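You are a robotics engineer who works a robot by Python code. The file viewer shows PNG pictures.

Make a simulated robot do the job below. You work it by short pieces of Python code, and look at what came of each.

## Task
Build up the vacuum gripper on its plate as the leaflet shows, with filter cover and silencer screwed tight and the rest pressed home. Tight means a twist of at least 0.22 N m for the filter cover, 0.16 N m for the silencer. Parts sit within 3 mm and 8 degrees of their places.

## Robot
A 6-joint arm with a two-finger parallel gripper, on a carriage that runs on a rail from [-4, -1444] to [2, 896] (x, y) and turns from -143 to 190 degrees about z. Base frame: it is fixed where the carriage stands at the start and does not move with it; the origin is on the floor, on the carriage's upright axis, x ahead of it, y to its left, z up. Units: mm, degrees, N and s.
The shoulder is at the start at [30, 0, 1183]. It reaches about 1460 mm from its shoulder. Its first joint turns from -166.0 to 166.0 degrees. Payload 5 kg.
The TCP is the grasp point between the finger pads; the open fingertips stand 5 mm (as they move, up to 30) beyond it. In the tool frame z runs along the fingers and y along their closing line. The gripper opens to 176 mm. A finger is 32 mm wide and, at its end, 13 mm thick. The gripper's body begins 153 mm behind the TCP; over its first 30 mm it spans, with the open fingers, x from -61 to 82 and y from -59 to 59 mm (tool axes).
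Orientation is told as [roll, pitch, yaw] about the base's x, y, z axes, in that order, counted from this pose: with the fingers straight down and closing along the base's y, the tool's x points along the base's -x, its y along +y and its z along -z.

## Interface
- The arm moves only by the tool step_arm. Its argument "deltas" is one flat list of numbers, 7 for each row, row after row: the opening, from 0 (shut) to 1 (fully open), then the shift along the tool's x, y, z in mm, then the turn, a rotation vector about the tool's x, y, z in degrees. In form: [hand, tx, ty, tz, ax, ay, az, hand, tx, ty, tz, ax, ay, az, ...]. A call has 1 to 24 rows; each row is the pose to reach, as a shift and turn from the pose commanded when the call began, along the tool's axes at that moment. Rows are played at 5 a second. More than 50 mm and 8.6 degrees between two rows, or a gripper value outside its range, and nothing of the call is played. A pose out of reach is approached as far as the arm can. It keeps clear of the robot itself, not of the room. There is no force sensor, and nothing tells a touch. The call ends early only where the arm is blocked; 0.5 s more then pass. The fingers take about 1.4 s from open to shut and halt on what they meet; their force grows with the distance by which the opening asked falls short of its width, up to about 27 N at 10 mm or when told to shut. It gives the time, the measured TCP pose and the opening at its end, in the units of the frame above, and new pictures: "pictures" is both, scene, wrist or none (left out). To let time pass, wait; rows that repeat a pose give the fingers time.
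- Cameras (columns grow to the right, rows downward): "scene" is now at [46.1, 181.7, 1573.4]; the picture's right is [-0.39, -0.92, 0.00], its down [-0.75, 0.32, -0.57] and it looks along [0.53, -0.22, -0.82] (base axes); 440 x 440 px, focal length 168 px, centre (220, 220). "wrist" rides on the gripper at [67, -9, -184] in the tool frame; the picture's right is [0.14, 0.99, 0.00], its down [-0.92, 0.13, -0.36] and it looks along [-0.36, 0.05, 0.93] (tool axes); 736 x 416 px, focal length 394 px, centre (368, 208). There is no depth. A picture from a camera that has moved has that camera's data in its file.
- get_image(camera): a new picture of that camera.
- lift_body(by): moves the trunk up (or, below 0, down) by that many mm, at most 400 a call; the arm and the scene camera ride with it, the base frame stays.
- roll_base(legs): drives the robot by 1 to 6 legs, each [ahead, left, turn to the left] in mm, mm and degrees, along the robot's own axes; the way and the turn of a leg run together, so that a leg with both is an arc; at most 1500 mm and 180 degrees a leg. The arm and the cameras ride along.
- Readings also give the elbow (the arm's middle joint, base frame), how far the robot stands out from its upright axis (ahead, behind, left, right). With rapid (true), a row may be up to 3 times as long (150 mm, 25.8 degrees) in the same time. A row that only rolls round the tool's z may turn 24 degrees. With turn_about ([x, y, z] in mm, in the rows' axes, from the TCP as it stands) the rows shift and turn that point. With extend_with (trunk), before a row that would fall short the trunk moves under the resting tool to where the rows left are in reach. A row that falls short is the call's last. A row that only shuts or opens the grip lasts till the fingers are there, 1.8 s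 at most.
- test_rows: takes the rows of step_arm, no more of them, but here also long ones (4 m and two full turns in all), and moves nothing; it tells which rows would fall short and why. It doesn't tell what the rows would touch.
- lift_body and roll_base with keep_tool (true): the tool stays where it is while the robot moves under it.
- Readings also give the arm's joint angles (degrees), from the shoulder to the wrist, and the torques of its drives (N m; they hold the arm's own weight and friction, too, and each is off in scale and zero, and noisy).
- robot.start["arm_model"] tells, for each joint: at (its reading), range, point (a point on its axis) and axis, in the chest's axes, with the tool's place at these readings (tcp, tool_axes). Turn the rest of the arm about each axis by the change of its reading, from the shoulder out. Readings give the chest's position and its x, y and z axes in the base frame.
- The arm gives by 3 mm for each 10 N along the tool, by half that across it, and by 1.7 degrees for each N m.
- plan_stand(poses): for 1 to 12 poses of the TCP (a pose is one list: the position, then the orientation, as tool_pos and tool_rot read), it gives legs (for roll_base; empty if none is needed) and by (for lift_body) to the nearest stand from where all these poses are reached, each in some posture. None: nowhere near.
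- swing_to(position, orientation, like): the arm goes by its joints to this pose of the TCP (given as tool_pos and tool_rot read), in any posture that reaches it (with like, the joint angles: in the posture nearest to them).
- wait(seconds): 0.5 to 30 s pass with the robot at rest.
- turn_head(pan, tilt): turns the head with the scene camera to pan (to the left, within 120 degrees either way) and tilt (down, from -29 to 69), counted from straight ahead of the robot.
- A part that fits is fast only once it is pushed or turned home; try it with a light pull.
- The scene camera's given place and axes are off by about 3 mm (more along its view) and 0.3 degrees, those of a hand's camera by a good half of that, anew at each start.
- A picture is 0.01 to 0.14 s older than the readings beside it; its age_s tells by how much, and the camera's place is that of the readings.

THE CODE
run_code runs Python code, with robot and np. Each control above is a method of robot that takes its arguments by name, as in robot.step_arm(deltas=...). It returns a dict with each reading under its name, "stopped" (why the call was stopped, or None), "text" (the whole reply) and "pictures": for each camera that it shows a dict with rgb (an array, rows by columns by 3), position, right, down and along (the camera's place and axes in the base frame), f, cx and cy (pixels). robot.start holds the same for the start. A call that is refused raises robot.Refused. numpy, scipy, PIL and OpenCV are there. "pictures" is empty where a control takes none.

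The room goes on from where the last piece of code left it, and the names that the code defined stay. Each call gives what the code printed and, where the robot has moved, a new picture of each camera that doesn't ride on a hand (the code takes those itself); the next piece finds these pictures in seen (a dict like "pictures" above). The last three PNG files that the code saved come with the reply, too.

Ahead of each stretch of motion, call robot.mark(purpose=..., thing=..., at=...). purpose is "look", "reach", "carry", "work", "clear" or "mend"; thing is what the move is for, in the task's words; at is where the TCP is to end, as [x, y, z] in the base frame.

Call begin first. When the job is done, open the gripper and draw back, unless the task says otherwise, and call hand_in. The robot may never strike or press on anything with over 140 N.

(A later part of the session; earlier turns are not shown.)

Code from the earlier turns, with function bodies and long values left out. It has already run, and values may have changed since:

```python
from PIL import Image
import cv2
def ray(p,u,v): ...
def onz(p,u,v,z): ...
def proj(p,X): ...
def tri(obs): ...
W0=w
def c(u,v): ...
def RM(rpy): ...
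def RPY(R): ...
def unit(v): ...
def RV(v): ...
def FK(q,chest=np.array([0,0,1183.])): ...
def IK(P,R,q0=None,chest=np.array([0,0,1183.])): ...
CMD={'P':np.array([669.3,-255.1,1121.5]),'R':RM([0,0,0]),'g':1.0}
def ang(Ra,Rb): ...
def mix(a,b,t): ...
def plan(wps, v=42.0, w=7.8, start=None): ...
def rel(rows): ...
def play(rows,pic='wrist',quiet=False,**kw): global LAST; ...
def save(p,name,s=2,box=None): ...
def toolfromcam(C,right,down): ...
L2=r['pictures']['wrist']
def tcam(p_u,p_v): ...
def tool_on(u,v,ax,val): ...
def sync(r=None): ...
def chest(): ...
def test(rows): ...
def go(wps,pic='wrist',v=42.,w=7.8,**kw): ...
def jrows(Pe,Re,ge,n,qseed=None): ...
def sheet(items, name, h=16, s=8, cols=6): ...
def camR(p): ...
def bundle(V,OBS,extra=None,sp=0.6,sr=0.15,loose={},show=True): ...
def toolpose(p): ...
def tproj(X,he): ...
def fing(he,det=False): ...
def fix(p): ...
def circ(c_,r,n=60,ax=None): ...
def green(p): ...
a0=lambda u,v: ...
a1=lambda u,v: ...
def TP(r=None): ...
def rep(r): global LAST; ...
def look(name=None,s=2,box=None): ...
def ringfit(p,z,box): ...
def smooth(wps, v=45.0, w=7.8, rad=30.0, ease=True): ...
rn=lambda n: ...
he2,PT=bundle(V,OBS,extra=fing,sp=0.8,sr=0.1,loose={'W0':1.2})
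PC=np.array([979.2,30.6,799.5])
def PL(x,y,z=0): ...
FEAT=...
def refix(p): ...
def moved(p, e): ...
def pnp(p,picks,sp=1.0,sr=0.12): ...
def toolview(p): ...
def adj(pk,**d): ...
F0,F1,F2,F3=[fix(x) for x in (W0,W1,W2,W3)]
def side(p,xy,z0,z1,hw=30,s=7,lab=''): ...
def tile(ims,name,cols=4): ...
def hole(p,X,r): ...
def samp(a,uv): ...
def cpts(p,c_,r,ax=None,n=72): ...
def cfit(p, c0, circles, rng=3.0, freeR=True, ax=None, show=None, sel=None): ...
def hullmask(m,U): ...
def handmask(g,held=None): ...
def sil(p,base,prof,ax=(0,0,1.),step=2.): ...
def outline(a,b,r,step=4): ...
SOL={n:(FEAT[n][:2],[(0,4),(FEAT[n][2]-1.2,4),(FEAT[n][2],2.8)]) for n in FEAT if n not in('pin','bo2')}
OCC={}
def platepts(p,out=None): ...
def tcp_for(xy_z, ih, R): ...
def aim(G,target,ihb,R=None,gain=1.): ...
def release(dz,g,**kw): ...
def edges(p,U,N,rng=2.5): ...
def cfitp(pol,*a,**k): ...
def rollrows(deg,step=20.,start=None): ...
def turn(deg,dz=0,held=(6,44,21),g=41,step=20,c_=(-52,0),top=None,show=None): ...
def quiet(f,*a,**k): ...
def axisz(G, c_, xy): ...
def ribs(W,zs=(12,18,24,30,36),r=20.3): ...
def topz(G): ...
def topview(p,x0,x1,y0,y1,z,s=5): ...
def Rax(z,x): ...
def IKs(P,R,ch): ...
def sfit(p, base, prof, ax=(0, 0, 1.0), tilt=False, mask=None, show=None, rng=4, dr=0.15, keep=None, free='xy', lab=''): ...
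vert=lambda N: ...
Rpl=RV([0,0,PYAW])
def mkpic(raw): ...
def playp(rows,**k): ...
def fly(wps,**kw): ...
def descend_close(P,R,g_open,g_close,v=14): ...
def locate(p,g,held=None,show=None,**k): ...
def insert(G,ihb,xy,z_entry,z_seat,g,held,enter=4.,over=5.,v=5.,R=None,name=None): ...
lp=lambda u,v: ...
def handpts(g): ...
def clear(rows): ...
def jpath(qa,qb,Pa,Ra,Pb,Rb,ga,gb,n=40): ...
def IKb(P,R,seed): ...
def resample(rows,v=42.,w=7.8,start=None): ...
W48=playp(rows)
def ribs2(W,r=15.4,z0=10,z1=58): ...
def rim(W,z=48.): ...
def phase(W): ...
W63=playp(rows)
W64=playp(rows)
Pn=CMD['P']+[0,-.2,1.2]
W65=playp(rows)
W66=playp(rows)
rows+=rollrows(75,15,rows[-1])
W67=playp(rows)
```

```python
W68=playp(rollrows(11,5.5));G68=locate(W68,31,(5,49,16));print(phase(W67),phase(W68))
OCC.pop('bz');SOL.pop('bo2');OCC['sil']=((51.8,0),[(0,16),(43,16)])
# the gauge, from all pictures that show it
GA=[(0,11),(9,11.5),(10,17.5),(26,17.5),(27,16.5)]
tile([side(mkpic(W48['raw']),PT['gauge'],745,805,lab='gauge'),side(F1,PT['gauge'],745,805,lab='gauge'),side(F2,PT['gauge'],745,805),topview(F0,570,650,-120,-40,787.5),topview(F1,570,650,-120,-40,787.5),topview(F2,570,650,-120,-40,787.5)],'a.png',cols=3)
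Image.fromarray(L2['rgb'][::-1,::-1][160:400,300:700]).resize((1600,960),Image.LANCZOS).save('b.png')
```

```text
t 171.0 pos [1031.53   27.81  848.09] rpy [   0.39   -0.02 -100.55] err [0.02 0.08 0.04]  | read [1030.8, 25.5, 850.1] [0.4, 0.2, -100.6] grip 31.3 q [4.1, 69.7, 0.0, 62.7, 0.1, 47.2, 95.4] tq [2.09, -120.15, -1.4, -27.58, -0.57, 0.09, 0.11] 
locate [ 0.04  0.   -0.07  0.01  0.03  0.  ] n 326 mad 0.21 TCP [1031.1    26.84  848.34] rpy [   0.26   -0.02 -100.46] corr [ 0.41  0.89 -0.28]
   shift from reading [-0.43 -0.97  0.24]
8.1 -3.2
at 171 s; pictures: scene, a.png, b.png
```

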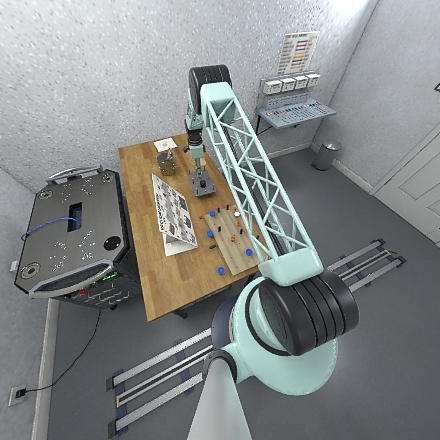

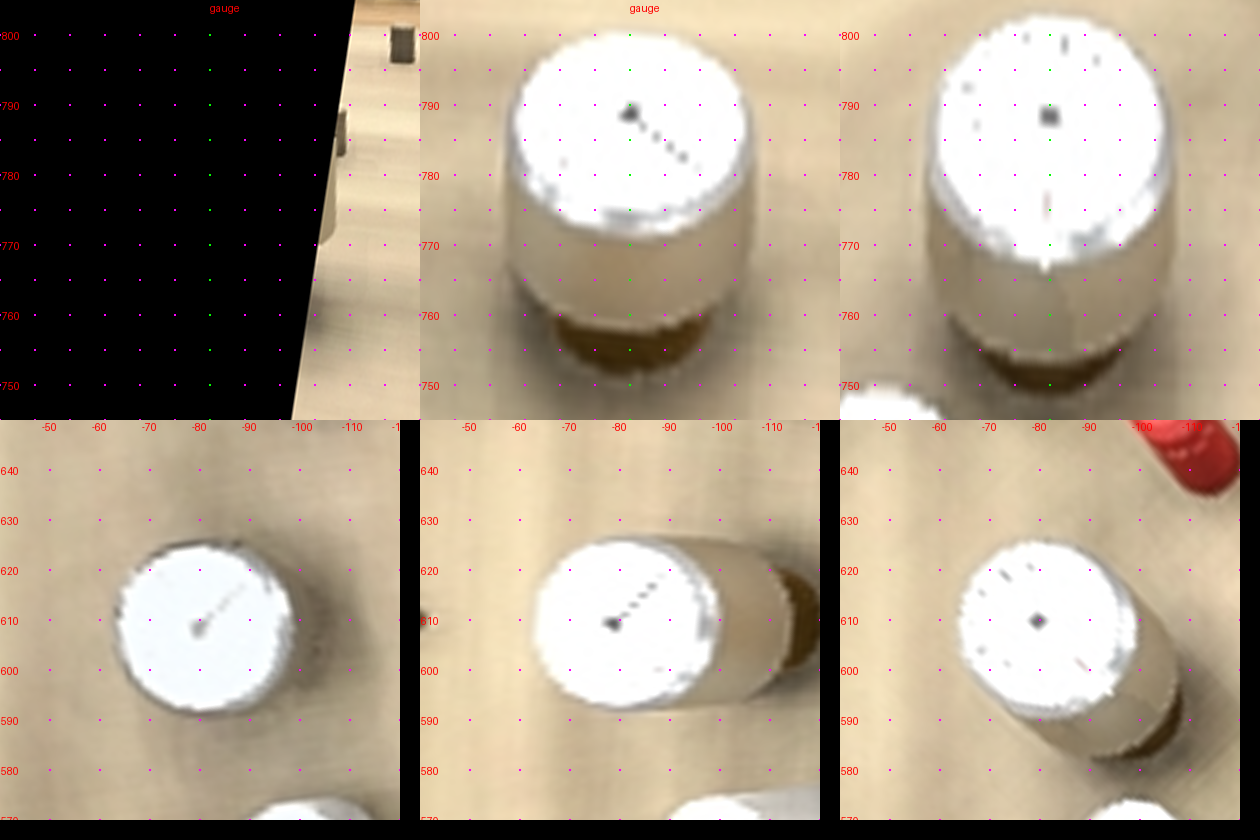

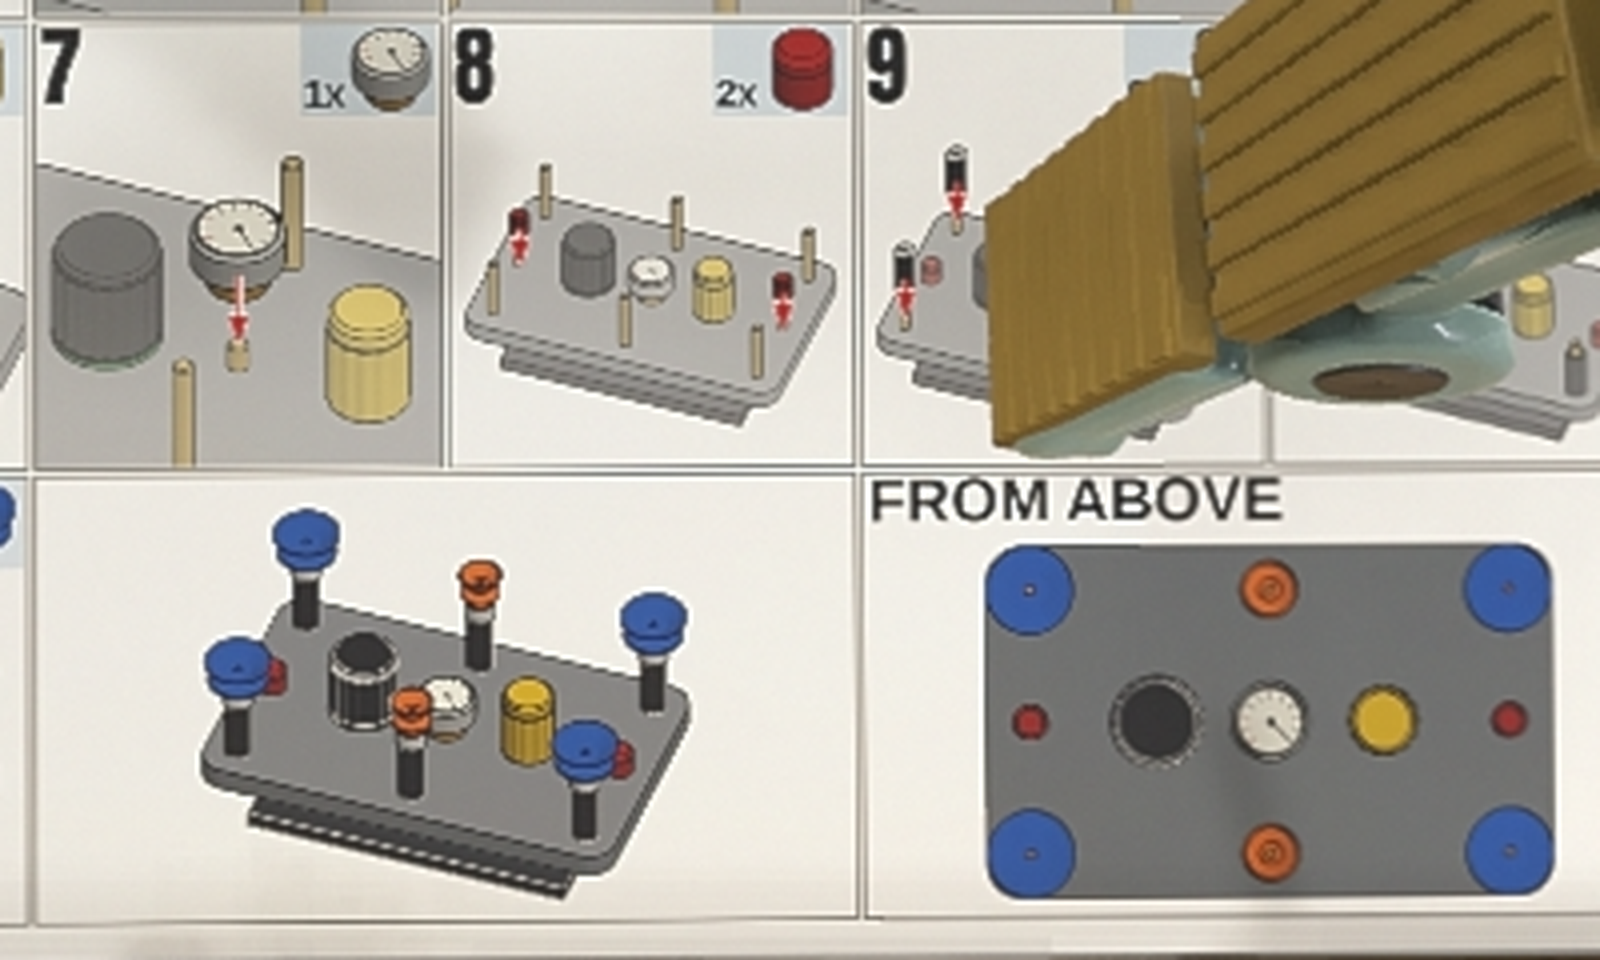

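```python
robot.mark(purpose='clear',thing='silencer',at=(CMD['P']+[0,0,50]).tolist())
release(1,44)
robot.mark(purpose='reach',thing='gauge',at=[609,-80,800])
Rg=RM([0,0,0]);corr=np.array([.5,1,1])
W69=fly([(CMD['P']+[0,0,55],None,46),([830,-25,905],RM([0,0,-50]),48),([630,-75,868],RM([0,0,-3]),48),(np.array([609,-80.3,832])+corr,Rg,48)])
GA=[(10,16.5),(11,17.5),(26,17.5),(27,16.5)]
sh=[];b,t=sfit(W69,[609,-80.3,760],GA,show=sh,mask=handmask(48));sheet(sh,'a.png',h=48,s=8)
```

```text
t 175.5 pos [607.49 -80.3  832.29] rpy [-0.06 -0.34  0.08] err [-2.01 -1.   -0.71]  | read [609.1, -79.9, 833.8] [-0.1, -0.4, 0.0] grip 47.8 q [17.7, 53.3, 0.0, 124.8, 0.6, 1.5, -19.2] tq [1.15, -88.55, -1.15, -14.64, 0.39, -0.66, -0.34] 
sfit  base [607.98 -80.22 760.  ] top [607.98 -80.22 787.  ] dr -0.83
at 175 s; pictures: scene, a.png
```

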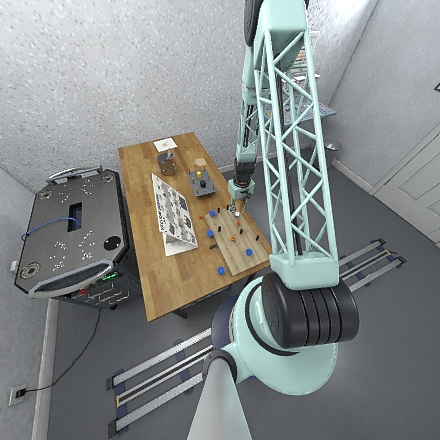

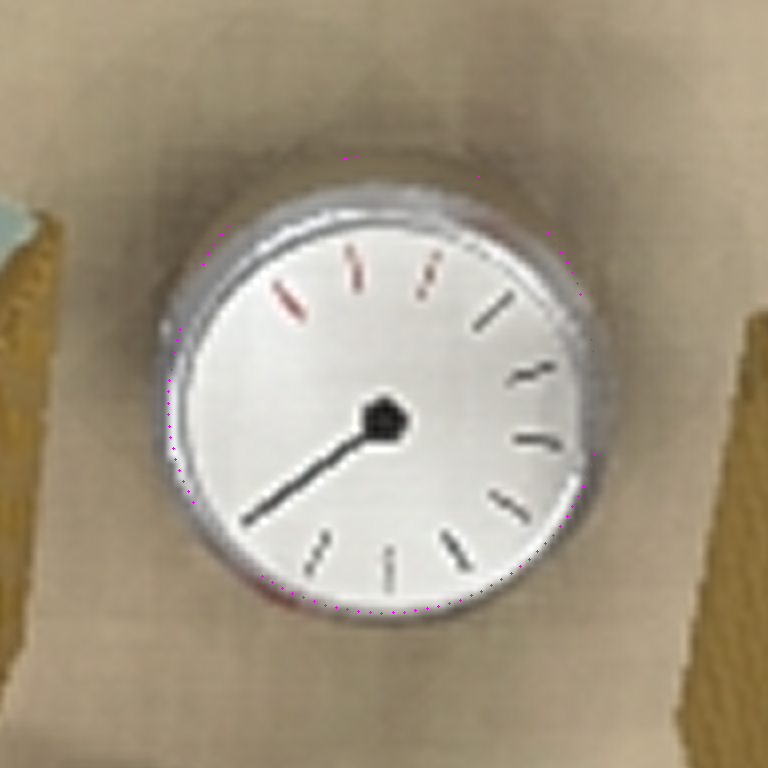

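```python
def darkdot(p,u,v,h=4,q=.45):
    a=p['rgb'].astype(float).mean(2)
    for _ in range(3):
        u0,v0=int(u),int(v);w_=a[v0-h:v0+h+1,u0-h:u0+h+1];th=w_.min()+q*(np.percentile(w_,85)-w_.min());m=np.clip(th-w_,0,None)
        yy,xx=np.mgrid[v0-h:v0+h+1,u0-h:u0+h+1];u,v=(m*(xx+.5)).sum()/m.sum(),(m*(yy+.5)).sum()/m.sum()
    return u,v
uc,vc=sh[0][1],sh[0][2]
u,v=darkdot(W69,uc,vc+4.5,q=.25);hub=onz(W69,u,v,788.2);tip=onz(W69,uc+(243-384)/8,vc+(523-384)/8,787.6);print(hub,'needle',np.degrees(np.arctan2(*(tip-hub)[[1,0]])))
corr=(CMD['P']-W69['P'])*.8
W70=descend_close(np.r_[hub[:2],800]+corr,Rg,46,22)
zb=W70['P'][2]-760;tv=toolview(W70);u,v=darkdot(W70,*proj(tv,[0,0,zb-28.2]),q=.25);ih=onz(tv,u,v,zb-28.2);print(zb,ih)
sheet([(W70,u,v,'')],'a.png',h=48,s=6)
```

```text
[608.08 -80.13 788.2 ] needle -44.56873686831721
t 177.1 pos [609.93 -80.45 799.54] rpy [0.01 0.05 0.01] err [ 0.24 -1.11 -1.03]  | read [607.6, -79.3, 800.5] [0.0, 0.2, 0.0] grip 36.1 q [17.7, 56.4, 0.0, 123.6, 0.5, 0.1, -19.1] tq [0.59, -91.15, -1.39, -13.91, -0.15, -0.35, -0.05] 
39.541217769211016 [ 0.08 -0.04 11.34]
at 177 s; pictures: scene, a.png
```

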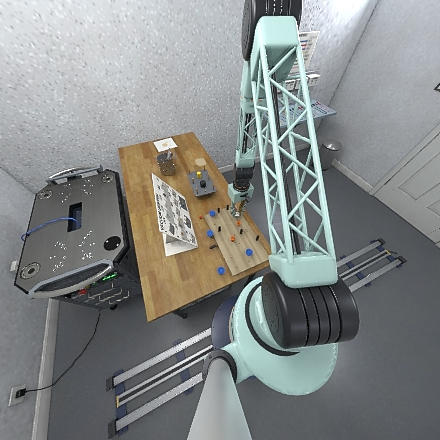

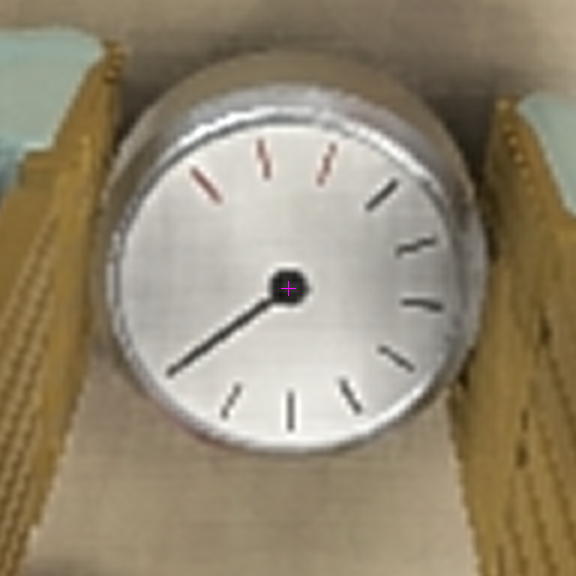

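```python
ihb=np.array([ih[0],ih[1],40.]);Rp=RM([0,0,-4.3])
robot.mark(purpose='carry',thing='gauge',at=PL(0,0,40).tolist())
hov=tcp_for(PL(0,0,14),ihb,Rp)+[.7,1.6,1]
W71=fly([(CMD['P']+[0,0,62],Rg),([820,-5,912],Rp),(hov+[0,0,56],Rp),(hov,Rp)],rad=22)
G71=locate(W71,36,(11,40,18),show='loc.png');u,v=darkdot(W71,u,v,q=.25);ih=onz(tv,u,v,11.5);print(ih);ihb[:2]=ih[:2];_=aim(G71,PL(0,0,10),ihb)
```

```text
t 180.1 pos [978.84  31.82 854.09] rpy [-0.01 -0.08 -4.07] err [-1.15 -0.42 -0.41]  | read [978.2, 30.3, 855.6] [0.1, -0.1, -4.1] grip 36.1 q [4.1, 65.2, 0.0, 73.8, 0.1, 40.9, -0.9] tq [0.91, -120.13, -1.41, -27.32, -0.28, -0.6, 0.02] 
locate [ 0.06 -0.02 -0.05  0.    0.01 -0.02] n 87 mad 0.16 TCP [979.14  31.87 853.48] rpy [-0.   -0.07 -4.13] corr [0.84 0.36 1.02]
   shift from reading [ 0.31  0.05 -0.6 ]
[ 0.04 -0.06 11.5 ]
part to target [ 0.06 -1.2  -3.98]
at 180 s; pictures: scene, loc.png
```

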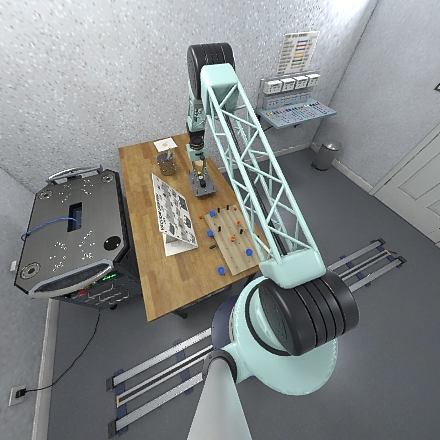

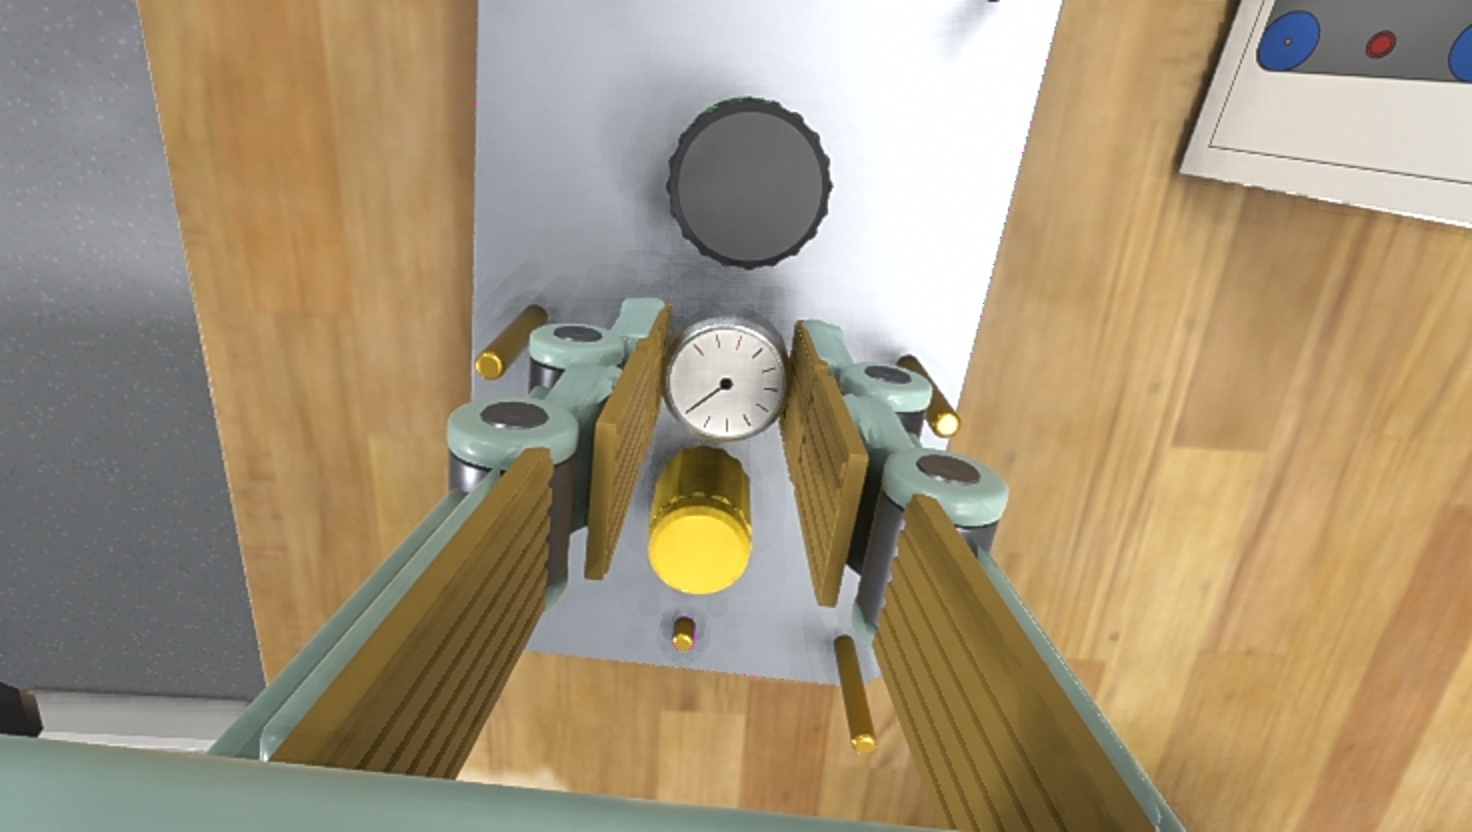

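```python
def handmask(g,held=None):
    tv=toolview(W0);m=np.zeros((416,736),np.uint8);h=g/2
    def box(xs,yz): return np.array([[x,y,z] for x in xs for y,z in yz])
    def cyl(yc,zc,r): return [(yc+r*np.cos(t),zc+r*np.sin(t)) for t in np.linspace(0,6.28,16)]
    k1=cyl(h+18.2,-14,11.3);k2=cyl(h+19.7,-64,13)
    for s in (-1,1):
        for B in (box((-16.5,16.5),[(h,28.5),(h+13,28.5),(h,-20),(h+14,-20)]),box((-17,17),k1),box((-16.5,16.5),[(h,-15),(h+25,-15),(h+28,-64),(h,-70)]),box((-17,17),k2),box((-18,18),[(h+2,-70),(h+30,-64),(50,-150),(8,-150)])):
            hullmask(m,proj(tv,B*[1,s,1]))
    hullmask(m,np.array([[0,365],[490,412],[0,416],[490,416.]]))
    if held: hullmask(m,proj(tv,np.vstack([circ([0,0,z],held[2]+1) for z in held[:2]])))
    return cv2.dilate(m,np.ones((5,5),np.uint8))
G71=locate(W71,36,(11,40,18),show='loc.png')
mk=handmask(36);o=W71['rgb'].copy();o[mk>0]=(o[mk>0]*.6).astype(np.uint8);Image.fromarray(o).save('a.png')
_=aim(G71,PL(0,0,10),ihb)
print(Rpl.T@(cfitp(-1,G71,PL(-52,0,42.3),[(0,17.55)])-PC))
```

```text
locate [-0.04  0.09 -0.43  0.04 -0.13 -0.05] n 132 mad 0.23 TCP [977.85  31.77 854.09] rpy [ 0.06 -0.31 -4.13] corr [2.14 0.46 0.41]
   shift from reading [-0.99 -0.05  0.  ]
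part to target [ 1.18 -1.13 -4.59]
cfit [927.27  34.63 841.8 ] r [np.float64(17.56)]
[-52.08   0.26  42.3 ]
at 180 s; pictures: loc.png, a.png
```

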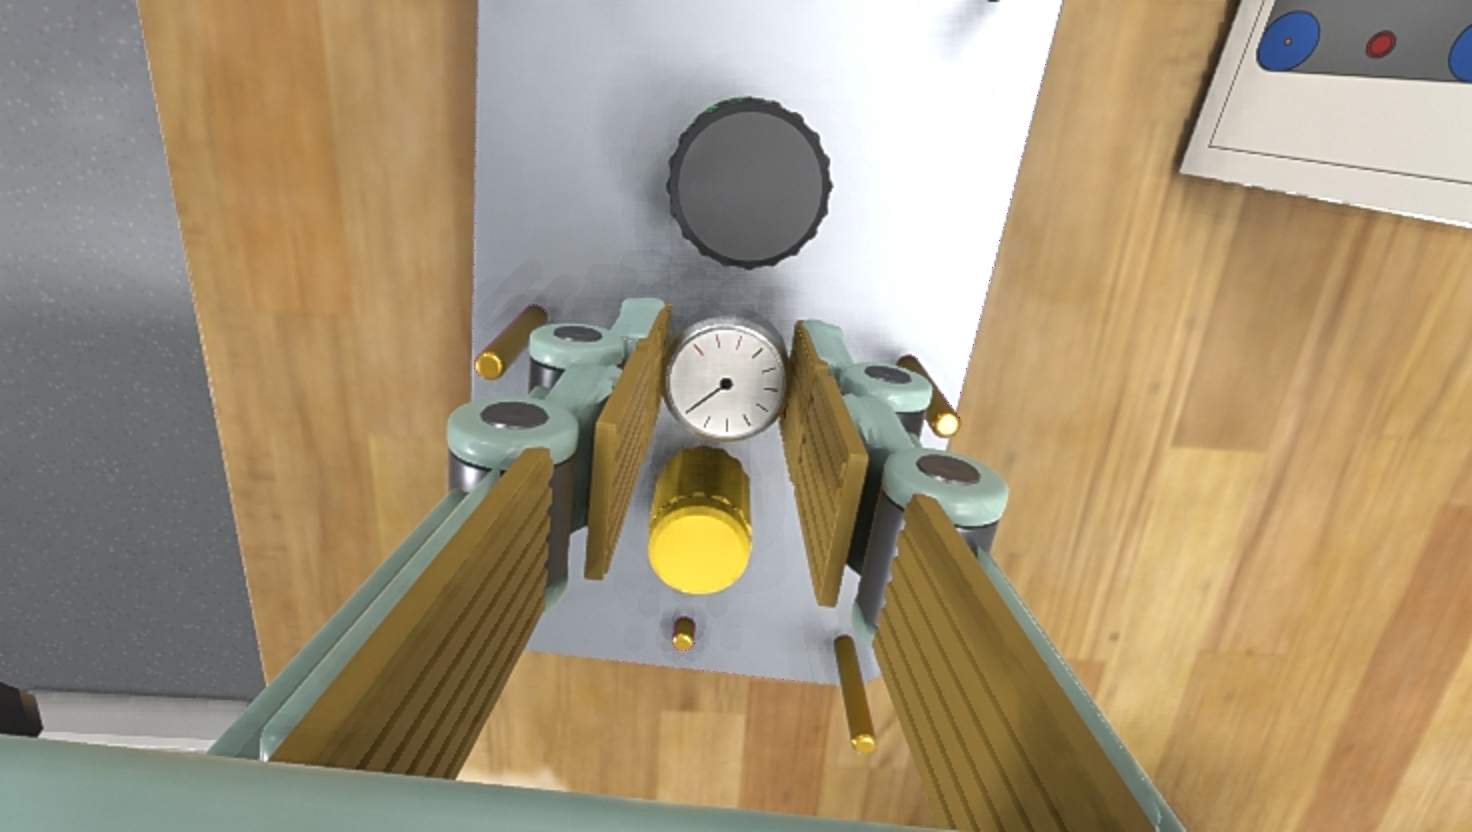

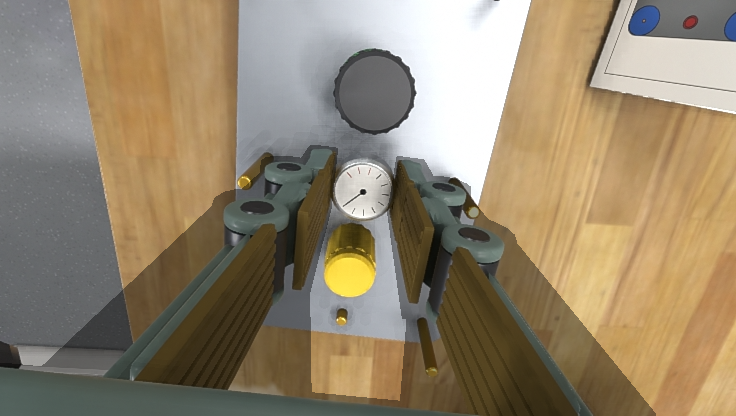

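```python
_pp=platepts
EXTRA={'covtop':((-52,0,42.3),17.55)}
def platepts(p,out=None):
    X,N,tag=_pp(p,out)
    for n,(c_,r_) in EXTRA.items():
        if (PL(*c_)-p['position'])@p['along']<60: continue
        U,Nn=cpts(p,PL(*c_),r_,n=48);X=np.vstack([X,circ(PL(*c_),r_,48)]);N=np.vstack([N,Nn]);tag=np.r_[tag,['cover']*48]
    return X,N,tag
EXTRA={}
SOL['cover']=((-52,0),[(4,20.2),(38.5,20.2),(41,19.2),(42.3,17.6)])
def place(G,ihb,xy,z_entry,z_seat,g,held,over=6.,v=4.,R=None,tol=.8,push=True):
    # centre while coming down to the entry; check; then push to the seat
    for k in range(3):
        d=PL(*xy,z_entry)-(G['P']+G['R']@ihb)
        if np.linalg.norm(d[:2])<tol: break
        W=playp(plan([(aim(G,PL(*xy,z_entry+1.5),ihb),R,None,8)]));G=locate(W,g,held)
    else: print('not centred');return G
    c0=(CMD['P']-G['P'])[2]
    Pa=aim(G,PL(*xy,z_entry+.5),ihb,gain=.8);Pb=Pa-[0,0,z_entry+.5-z_seat+over]
    W=playp(plan([(Pa,R,None,6),(Pb,R,None,v)]));G=locate(W,g,held)
    print('seat: left',PL(*xy,z_seat)-(G['P']+G['R']@ihb),'give %.2f'%(c0-(CMD['P']-G['P'])[2]));G['c0']=c0;return G
robot.mark(purpose='work',thing='gauge',at=PL(0,0,40).tolist())
G72=place(G71,ihb,(0,0),10,0,36,(11,40,18),over=5)
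u,v=darkdot(G72,u,v,q=.25);print(onz(tv,u,v,11.5));save(G72,'a.png',s=6,box=(290,125,440,245))
```

```text
part to target [ 1.18 -1.13 -3.09]
t 180.8 pos [979.93  28.8  850.94] rpy [-0.1  -0.05 -4.2 ] err [-1.23 -2.3  -0.47]  | read [980.1, 29.6, 852.7] [0.1, 0.0, -4.1] grip 36.1 q [4.2, 65.6, 0.0, 73.3, 0.1, 41.1, -1.0] tq [0.81, -117.68, -1.46, -27.27, -0.25, -0.4, -0.03] 
locate [-0.   -0.02 -0.16  0.08 -0.06  0.01] n 245 mad 0.26 TCP [979.25  29.96 851.06] rpy [ 0.11 -0.19 -4.17] corr [1.92 1.14 0.35]
   shift from reading [-0.68  1.16  0.12]
part to target [-0.14  0.63 -1.06]
t 182.0 pos [980.1   31.77 837.95] rpy [ 0.11 -0.02 -4.11] err [-0.95  0.17  3.09]  | read [980.2, 32.4, 839.5] [0.1, 0.1, -4.1] grip 36.1 q [4.2, 66.6, 0.0, 72.9, 0.2, 40.6, -1.1] tq [1.24, -105.71, -1.48, -25.2, -0.35, -1.16, 0.02] 
locate [-0.04 -0.02 -0.04  0.03 -0.06 -0.01] n 233 mad 0.23 TCP [978.97  30.7  837.86] rpy [ 0.18 -0.24 -4.15] corr [ 2.08  0.91 -3.01]
   shift from reading [-1.13 -1.07 -0.08]
seat: left [ 0.1  -0.15  1.64] give 3.36
[ 0.06 -0.08 11.5 ]
at 182 s; pictures: scene, a.png
```

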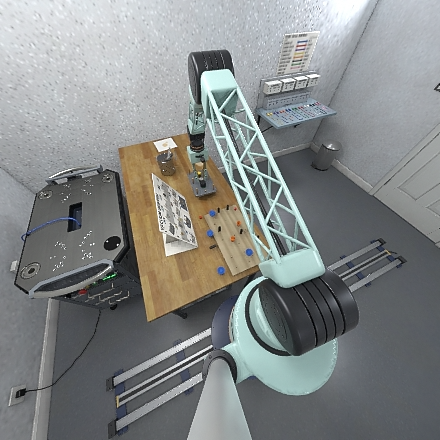

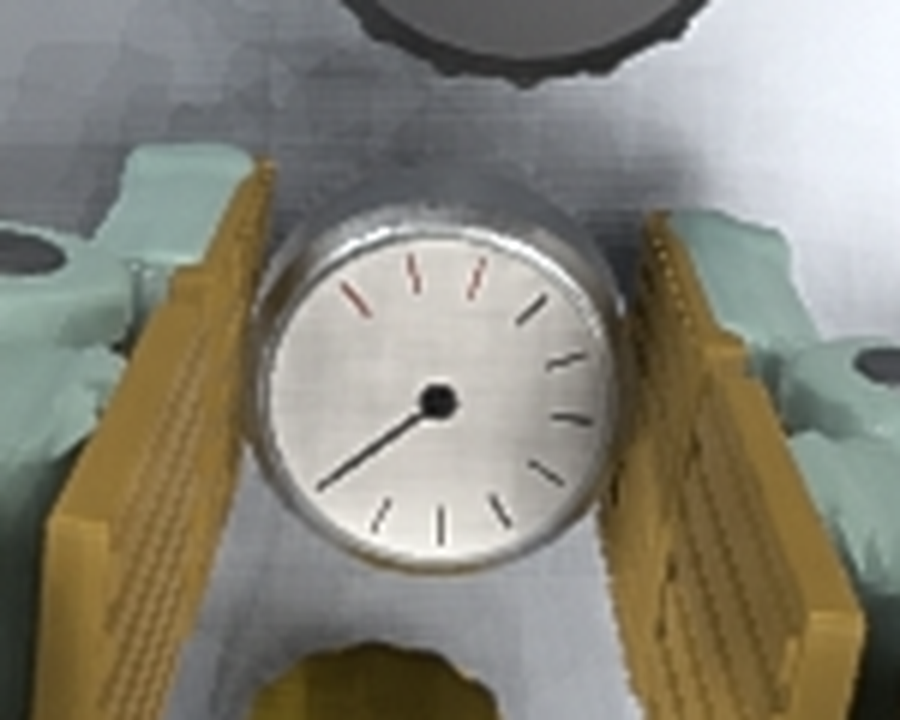

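```python
c0=G72['c0']
W73=playp(plan([(CMD['P']+[0,0,-4],None,None,2)]));G73=locate(W73,36,(11,40,18));gv=c0-(CMD['P']-G73['P'])[2];print('give',gv,onz(tv,*darkdot(W73,u,v,q=.25),11.5))
W74=playp(plan([(CMD['P']+[0,0,gv+1.8],None,None,5)]));G74=locate(W74,36,(11,40,18));print('rose',G74['P'][2]-G73['P'][2],'give',c0-(CMD['P']-G74['P'])[2],onz(tv,*darkdot(W74,u,v,q=.25),11.5))
```

```text
t 182.6 pos [980.2   31.69 837.94] rpy [ 0.11  0.07 -4.1 ] err [-0.85  0.09  7.09]  | read [980.2, 32.4, 839.5] [0.1, 0.1, -4.1] grip 36.1 q [4.2, 66.7, 0.0, 72.7, 0.2, 40.8, -1.1] tq [1.66, -99.87, -1.53, -24.89, -0.32, -2.53, -0.06] 
locate [-0.03 -0.01 -0.07  0.03 -0.07 -0.01] n 235 mad 0.23 TCP [979.02  30.68 837.84] rpy [ 0.2  -0.17 -4.15] corr [ 2.03  0.93 -6.99]
   shift from reading [-1.17 -1.01 -0.1 ]
give 7.338888350128059 [ 0.05 -0.07 11.5 ]
t 183.2 pos [979.29  31.   838.37] rpy [ 0.13  0.13 -4.09] err [-1.75 -0.61 -1.62]  | read [980.2, 32.4, 839.5] [0.1, 0.2, -4.1] grip 36.1 q [4.2, 66.6, 0.0, 72.8, 0.2, 40.9, -1.1] tq [1.58, -123.54, -1.26, -29.25, -0.45, -1.21, -0.09] 
locate [-0.   -0.   -0.08  0.02 -0.06 -0.01] n 236 mad 0.24 TCP [979.07  30.68 837.82] rpy [ 0.2  -0.06 -4.15] corr [1.98 0.93 2.17]
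   shift from reading [-0.22 -0.32 -0.55]
rose -0.01868967731718385 give -1.8186896773171384 [ 0.04 -0.07 11.5 ]
at 183 s; pictures: scene
```

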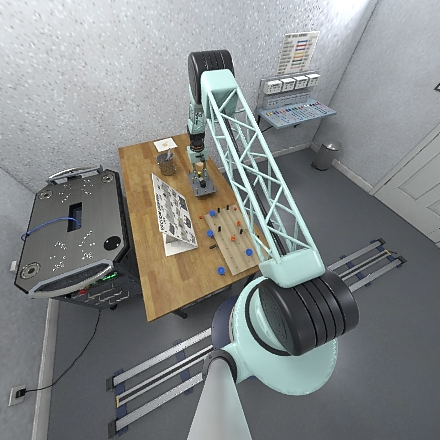

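```python
OCC['gauge']=((0,0),[(0,18),(28,18)])
ZB=761.2;ZT=749.5
RED=[(0,7.4),(.5,7.75),(15,7.75),(16.3,6.6)]
def leave(g,dz=0):
    play(plan([(CMD['P']+[0,0,dz],None,g)]),None,quiet=True)
robot.mark(purpose='clear',thing='gauge',at=(CMD['P']+[0,0,60]).tolist())
leave(43,-1.8)
robot.mark(purpose='reach',thing='red cap',at=[663,-97,793.5])
Rr=RM([0,0,20]);corr=np.array([1.5,.8,.7])
W75=fly([(CMD['P']+[0,0,62],None,43),([830,-35,903],RM([0,0,8]),32),([675,-95,865],Rr,25),(np.array([662.3,-97,822])+corr,Rr,25)],rad=25)
sh=[];b,t=sfit(W75,[662.3,-97,ZB],RED,show=sh,mask=handmask(25),rng=5);sheet(sh,'a.png',h=30,s=8);save(W75,'w.png',s=1)
```

```text
t 186.7 pos [662.26 -99.74 820.39] rpy [ 0.04 -0.07 20.04] err [-1.54 -3.54 -2.31]  | read [663.5, -99.7, 822.9] [0.0, 0.0, 20.0] grip 25.5 q [17.8, 55.3, 0.0, 116.9, 0.6, 7.8, -39.2] tq [1.01, -93.72, -1.43, -16.98, 0.44, -0.38, -0.38] 
sfit  base [661.36 -98.29 761.2 ] top [661.36 -98.29 777.5 ] dr 0.03
at 187 s; pictures: scene, a.png, w.png
```

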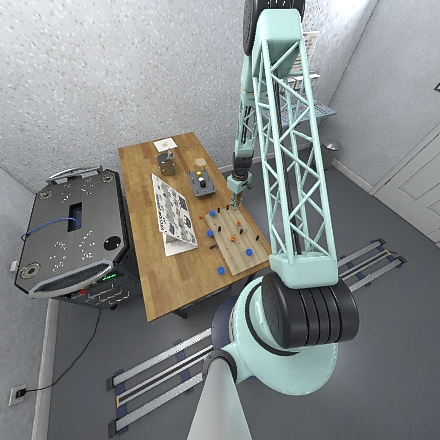

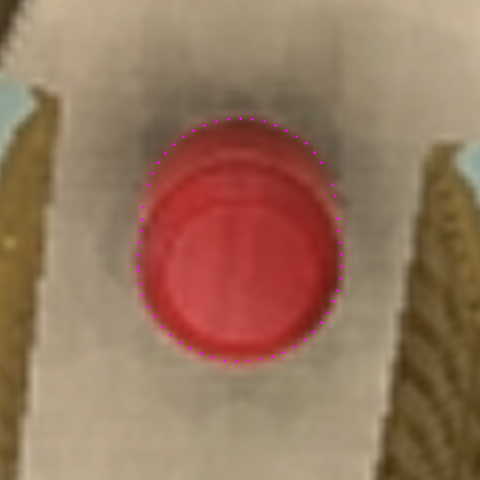

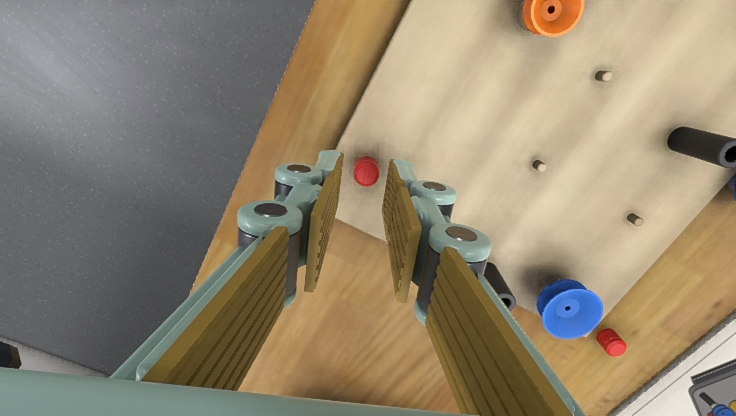

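```python
CZ=[.9];CXY=np.array([1.8,1.2])
def grasp(W,b,z_tcp,R,g_open,g_close,zbase):
    corr=CMD['P']-W['P'];corr[2]=CZ[0]
    W2=descend_close(np.r_[b[:2],z_tcp]+corr,R,g_open,g_close)
    return W2,.6*z_tcp+.4*W2['P'][2]-zbase
def carry(R_to,xy,z_hover,ihb,up=62,via=None,top=None,cxy=None):
    hov=tcp_for(PL(*xy,z_hover),ihb,R_to)+np.r_[CXY if cxy is None else cxy,CZ[0]]
    zt=top or max(862+ihb[2],hov[2]+25);Ra=CMD['R'];Rm=lambda t:mix((hov,Ra,0),(hov,R_to,0),t)[1]
    p0=CMD['P']+[0,0,up];p2=np.r_[hov[:2],zt];L=np.linalg.norm((p2-p0)[:2]);t=max(.3,min(.85,(815-p0[0])/(p2[0]-p0[0])))
    p1=p0+(p2-p0)*t;p1[2]=zt+4
    return fly([(p0,Ra),(p1,Rm(min(1,t+.15))),(p2,R_to),(hov,R_to)],rad=22)
def pulltest(G,g,held,pull=1.8):
    c0=G['c0'];gv=c0-(CMD['P']-G['P'])[2]
    W=playp(plan([(CMD['P']+[0,0,gv+pull],None,None,5)]));G2=locate(W,g,held);print('PULL: rose %.2f of %.1f'%(G2['P'][2]-G['P'][2],pull));return G2
W76,zb=grasp(W75,b,793.5,Rr,25,0,ZB)
sh=[];bi,ti=sfit(toolview(W76),[0,0,zb],RED,ax=(0,0,-1),show=sh,keep=vert)
robot.mark(purpose='carry',thing='red cap',at=PL(-110,0,zb).tolist())
W77=carry(Rp,(-110,0),14,bi);G77=locate(W77,15.5,(zb-17,zb,8),show='loc.png')
bi,ti=sfit(toolview(W77),bi,RED,ax=(0,0,-1),show=sh,keep=vert);sheet(sh,'a.png',h=25,s=8);_=aim(G77,PL(-110,0,10),bi)
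```

```text
t 188.1 pos [661.16 -95.67 794.26] rpy [-0.   -0.05 20.05] err [-1.75 -0.92 -0.14]  | read [661.0, -96.9, 794.8] [-0.1, 0.1, 20.0] grip 15.5 q [17.5, 57.7, 0.0, 116.5, -0.6, 5.9, -37.8] tq [0.9, -94.78, -1.54, -16.07, -0.19, -0.5, -0.02] 
sfit  base [-0.92 -0.06 32.6 ] top [-0.92 -0.06 16.3 ] dr 0.09
t 190.4 pos [866.87  38.05 846.62] rpy [-0.16 -0.12 -4.39] err [-3.5  -1.84 -0.39]  | read [867.4, 37.0, 848.5] [-0.1, 0.0, -4.2] grip 15.5 q [4.3, 59.3, 0.0, 93.0, -0.2, 27.7, -0.6] tq [0.79, -105.35, -1.38, -24.25, -0.26, -0.32, -0.05] 
locate [-0.    0.   -0.03  0.02 -0.02 -0.02] n 168 mad 0.31 TCP [866.91  38.04 846.79] rpy [-0.11 -0.16 -4.43] corr [3.46 1.85 0.22]
   shift from reading [ 0.04 -0.01  0.17]
sfit  base [-1.02 -0.07 32.6 ] top [-1.02 -0.07 16.3 ] dr 0.06
part to target [ 1.48  0.74 -4.69]
at 190 s; pictures: scene, loc.png, a.png
```

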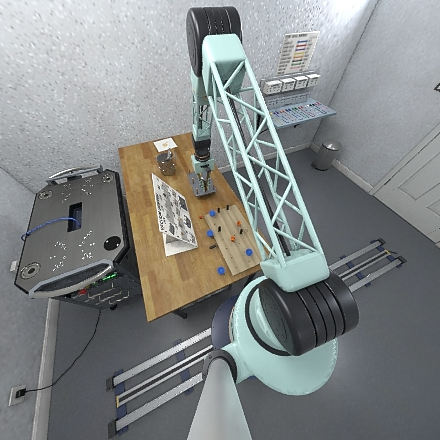

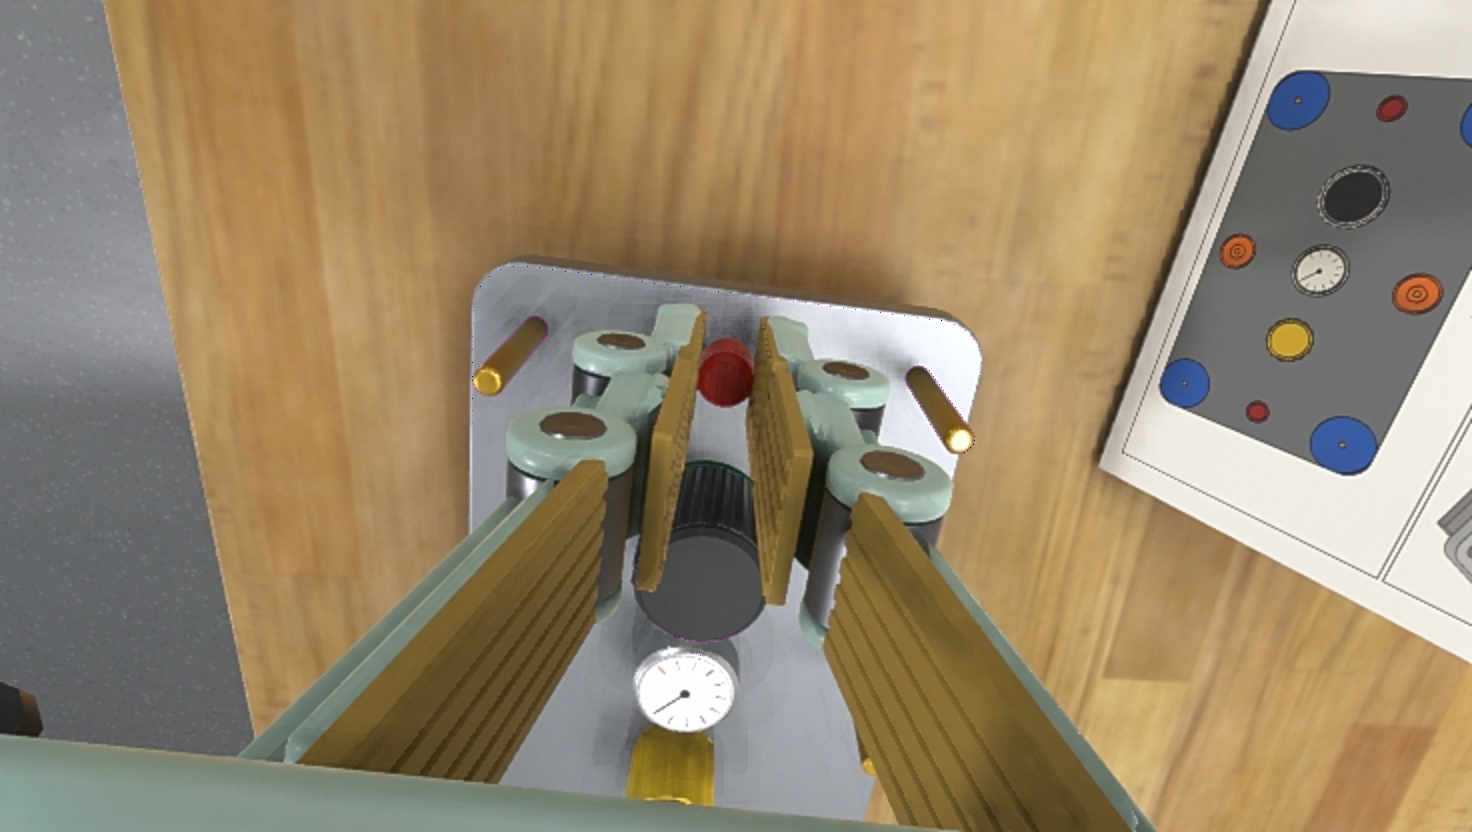

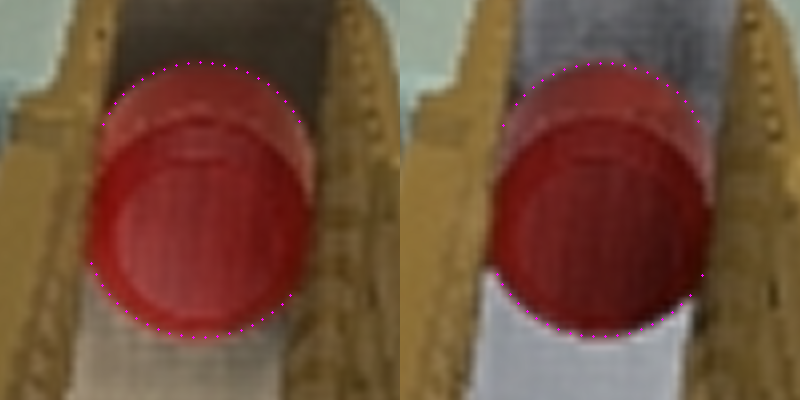

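```python
def postsheet(G,names,name='a.png',extra=[]):
    it=[]
    for n in names:
        x,y,z=FEAT[n];it.append((G,*proj(G,PL(x,y,z)),n,np.r_[proj(G,circ(PL(x,y,z),2.8,16)),proj(G,circ(PL(x,y,z-1.2),4,24))]))
    sheet(it+extra,name,h=14,s=10)
postsheet(G77,['NR','NL'],extra=[(G77,*proj(G77,PL(0,0,28.2)),'hub'),(G77,*proj(G77,PL(-110,-60,0)),'NRb',proj(G77,circ(PL(-110,-60,0),4,24))),(G77,*proj(G77,PL(-110,60,0)),'NLb',proj(G77,circ(PL(-110,60,0),4,24)))])
print(Rpl.T@(onz(G72,*darkdot(G72,u,v,q=.25),799.5+26.8)-PC))
```

```text
[-0.23  0.05 26.8 ]
at 190 s; pictures: a.png
```

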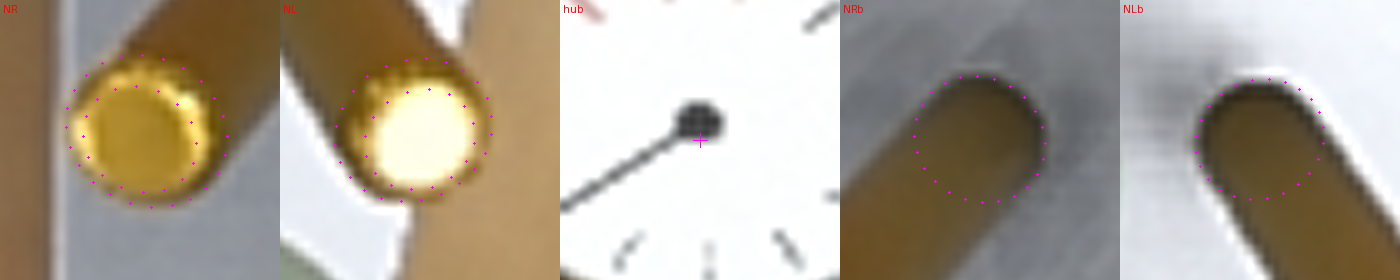

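```python
robot.mark(purpose='work',thing='red cap',at=PL(-110,0,zb).tolist())
held=(zb-17,zb,8)
G78=place(G77,bi,(-110,0),10,0,15.5,held,over=6.5);sh=[];_=sfit(toolview(G78),bi,RED,ax=(0,0,-1),show=sh,keep=vert)
G79=pulltest(G78,15.5,held);_=sfit(toolview(G79),bi,RED,ax=(0,0,-1),show=sh,keep=vert);sheet(sh,'a.png',h=25,s=8)
```

```text
part to target [ 1.48  0.74 -3.19]
t 190.8 pos [868.15  39.58 842.88] rpy [-0.22  0.16 -4.35] err [-3.71 -1.06 -0.94]  | read [870.4, 39.5, 844.2] [-0.2, 0.1, -4.2] grip 15.5 q [4.1, 59.6, 0.0, 92.5, -0.4, 28.0, -0.3] tq [1.07, -110.98, -1.46, -23.68, -0.25, -0.49, -0.06] 
locate [ 0.01 -0.02 -0.    0.02 -0.01 -0.  ] n 161 mad 0.31 TCP [869.05  39.23 843.38] rpy [-0.17  0.14 -4.36] corr [2.81 1.4  0.44]
   shift from reading [ 0.9  -0.34  0.5 ]
part to target [-0.48 -0.43 -0.77]
t 192.4 pos [869.07  38.34 831.66] rpy [-0.18  0.09 -4.3 ] err [-2.4  -1.94  5.62]  | read [869.2, 38.5, 833.0] [-0.1, 0.1, -4.2] grip 15.5 q [4.2, 60.7, 0.0, 92.0, -0.2, 27.6, -0.6] tq [1.45, -97.76, -1.41, -24.09, -0.49, -1.58, -0.07] 
locate [ 0.01  0.01 -0.01  0.01 -0.   -0.01] n 169 mad 0.27 TCP [868.91  38.64 831.56] rpy [-0.15  0.09 -4.35] corr [ 2.56  1.64 -5.52]
   shift from reading [-0.16  0.3  -0.1 ]
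seat: left [-0.37  0.15  0.54] give 5.96
sfit  base [-0.93  0.1  32.6 ] top [-0.93  0.1  16.3 ] dr 0.37
t 193.0 pos [869.26  38.48 830.51] rpy [-0.35  0.12 -4.4 ] err [-2.21 -1.8  -3.29]  | read [869.2, 38.7, 832.8] [-0.3, 0.3, -4.4] grip 15.5 q [4.1, 60.6, 0.0, 92.1, -0.7, 27.6, 0.1] tq [0.18, -121.27, -1.28, -24.51, 0.12, -1.7, 0.02] 
locate [-0.01  0.01  0.01  0.   -0.04 -0.01] n 171 mad 0.27 TCP [868.87  38.83 831.32] rpy [-0.33  0.03 -4.44] corr [2.6  1.46 2.48]
   shift from reading [-0.38  0.34  0.81]
PULL: rose -0.25 of 1.8
sfit  base [-0.9  0.1 32.6] top [-0.9  0.1 16.3] dr 0.24
at 193 s; pictures: scene, a.png
```

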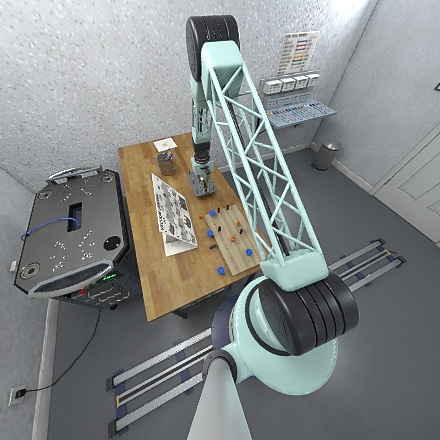

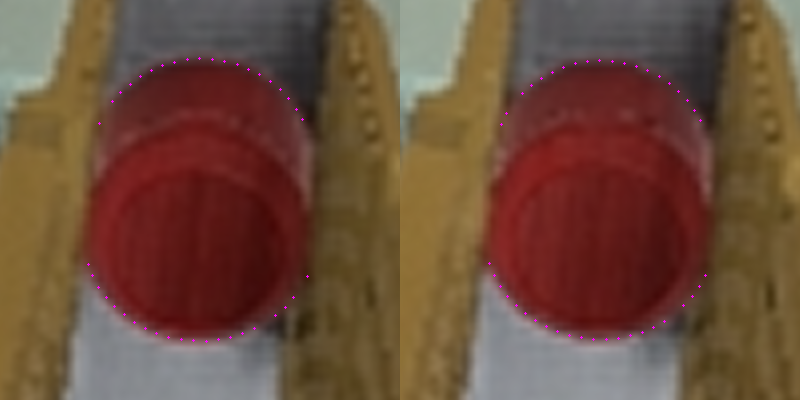

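```python
SOL.pop('s0');SOL.pop('s1');OCC['r0']=((-110,0),[(0,8),(17,8)])
robot.mark(purpose='clear',thing='red cap',at=(CMD['P']+[0,0,60]).tolist())
leave(25,-1.8)
CZ[0]=.5;CXY=np.array([2.4,1.4])
Rr=RM([0,0,78]);robot.mark(purpose='reach',thing='red cap',at=[699,144,781.5])
wps=[(CMD['P']+[0,0,62],RM([0,0,0]),25),([720,132,868],RM([0,0,68]),25),(np.array([699,144.4,815])+[2,1.5,.5],Rr,25)];print(clear(smooth(wps)))
W80=fly(wps,rad=25)
sh=[];b,t=sfit(W80,[699,144.4,ZT],RED,show=sh,mask=handmask(25),rng=5);sheet(sh,'a.png',h=30,s=8);save(W80,'w.png',s=1)
```

```text
(np.float64(59.6), np.float64(787.5))
t 197.0 pos [699.59 143.68 813.1 ] rpy [-0.08  0.07 77.74] err [-1.41 -2.22 -2.4 ]  | read [700.7, 144.5, 814.7] [-0.2, 0.1, 77.8] grip 25.0 q [-3.6, 56.1, 0.0, 116.4, -0.9, 7.4, -74.3] tq [0.83, -94.65, -1.2, -16.72, -0.11, -0.43, 0.01] 
sfit  base [700.49 142.15 749.5 ] top [700.49 142.15 765.8 ] dr 0.04
at 197 s; pictures: scene, a.png, w.png
```

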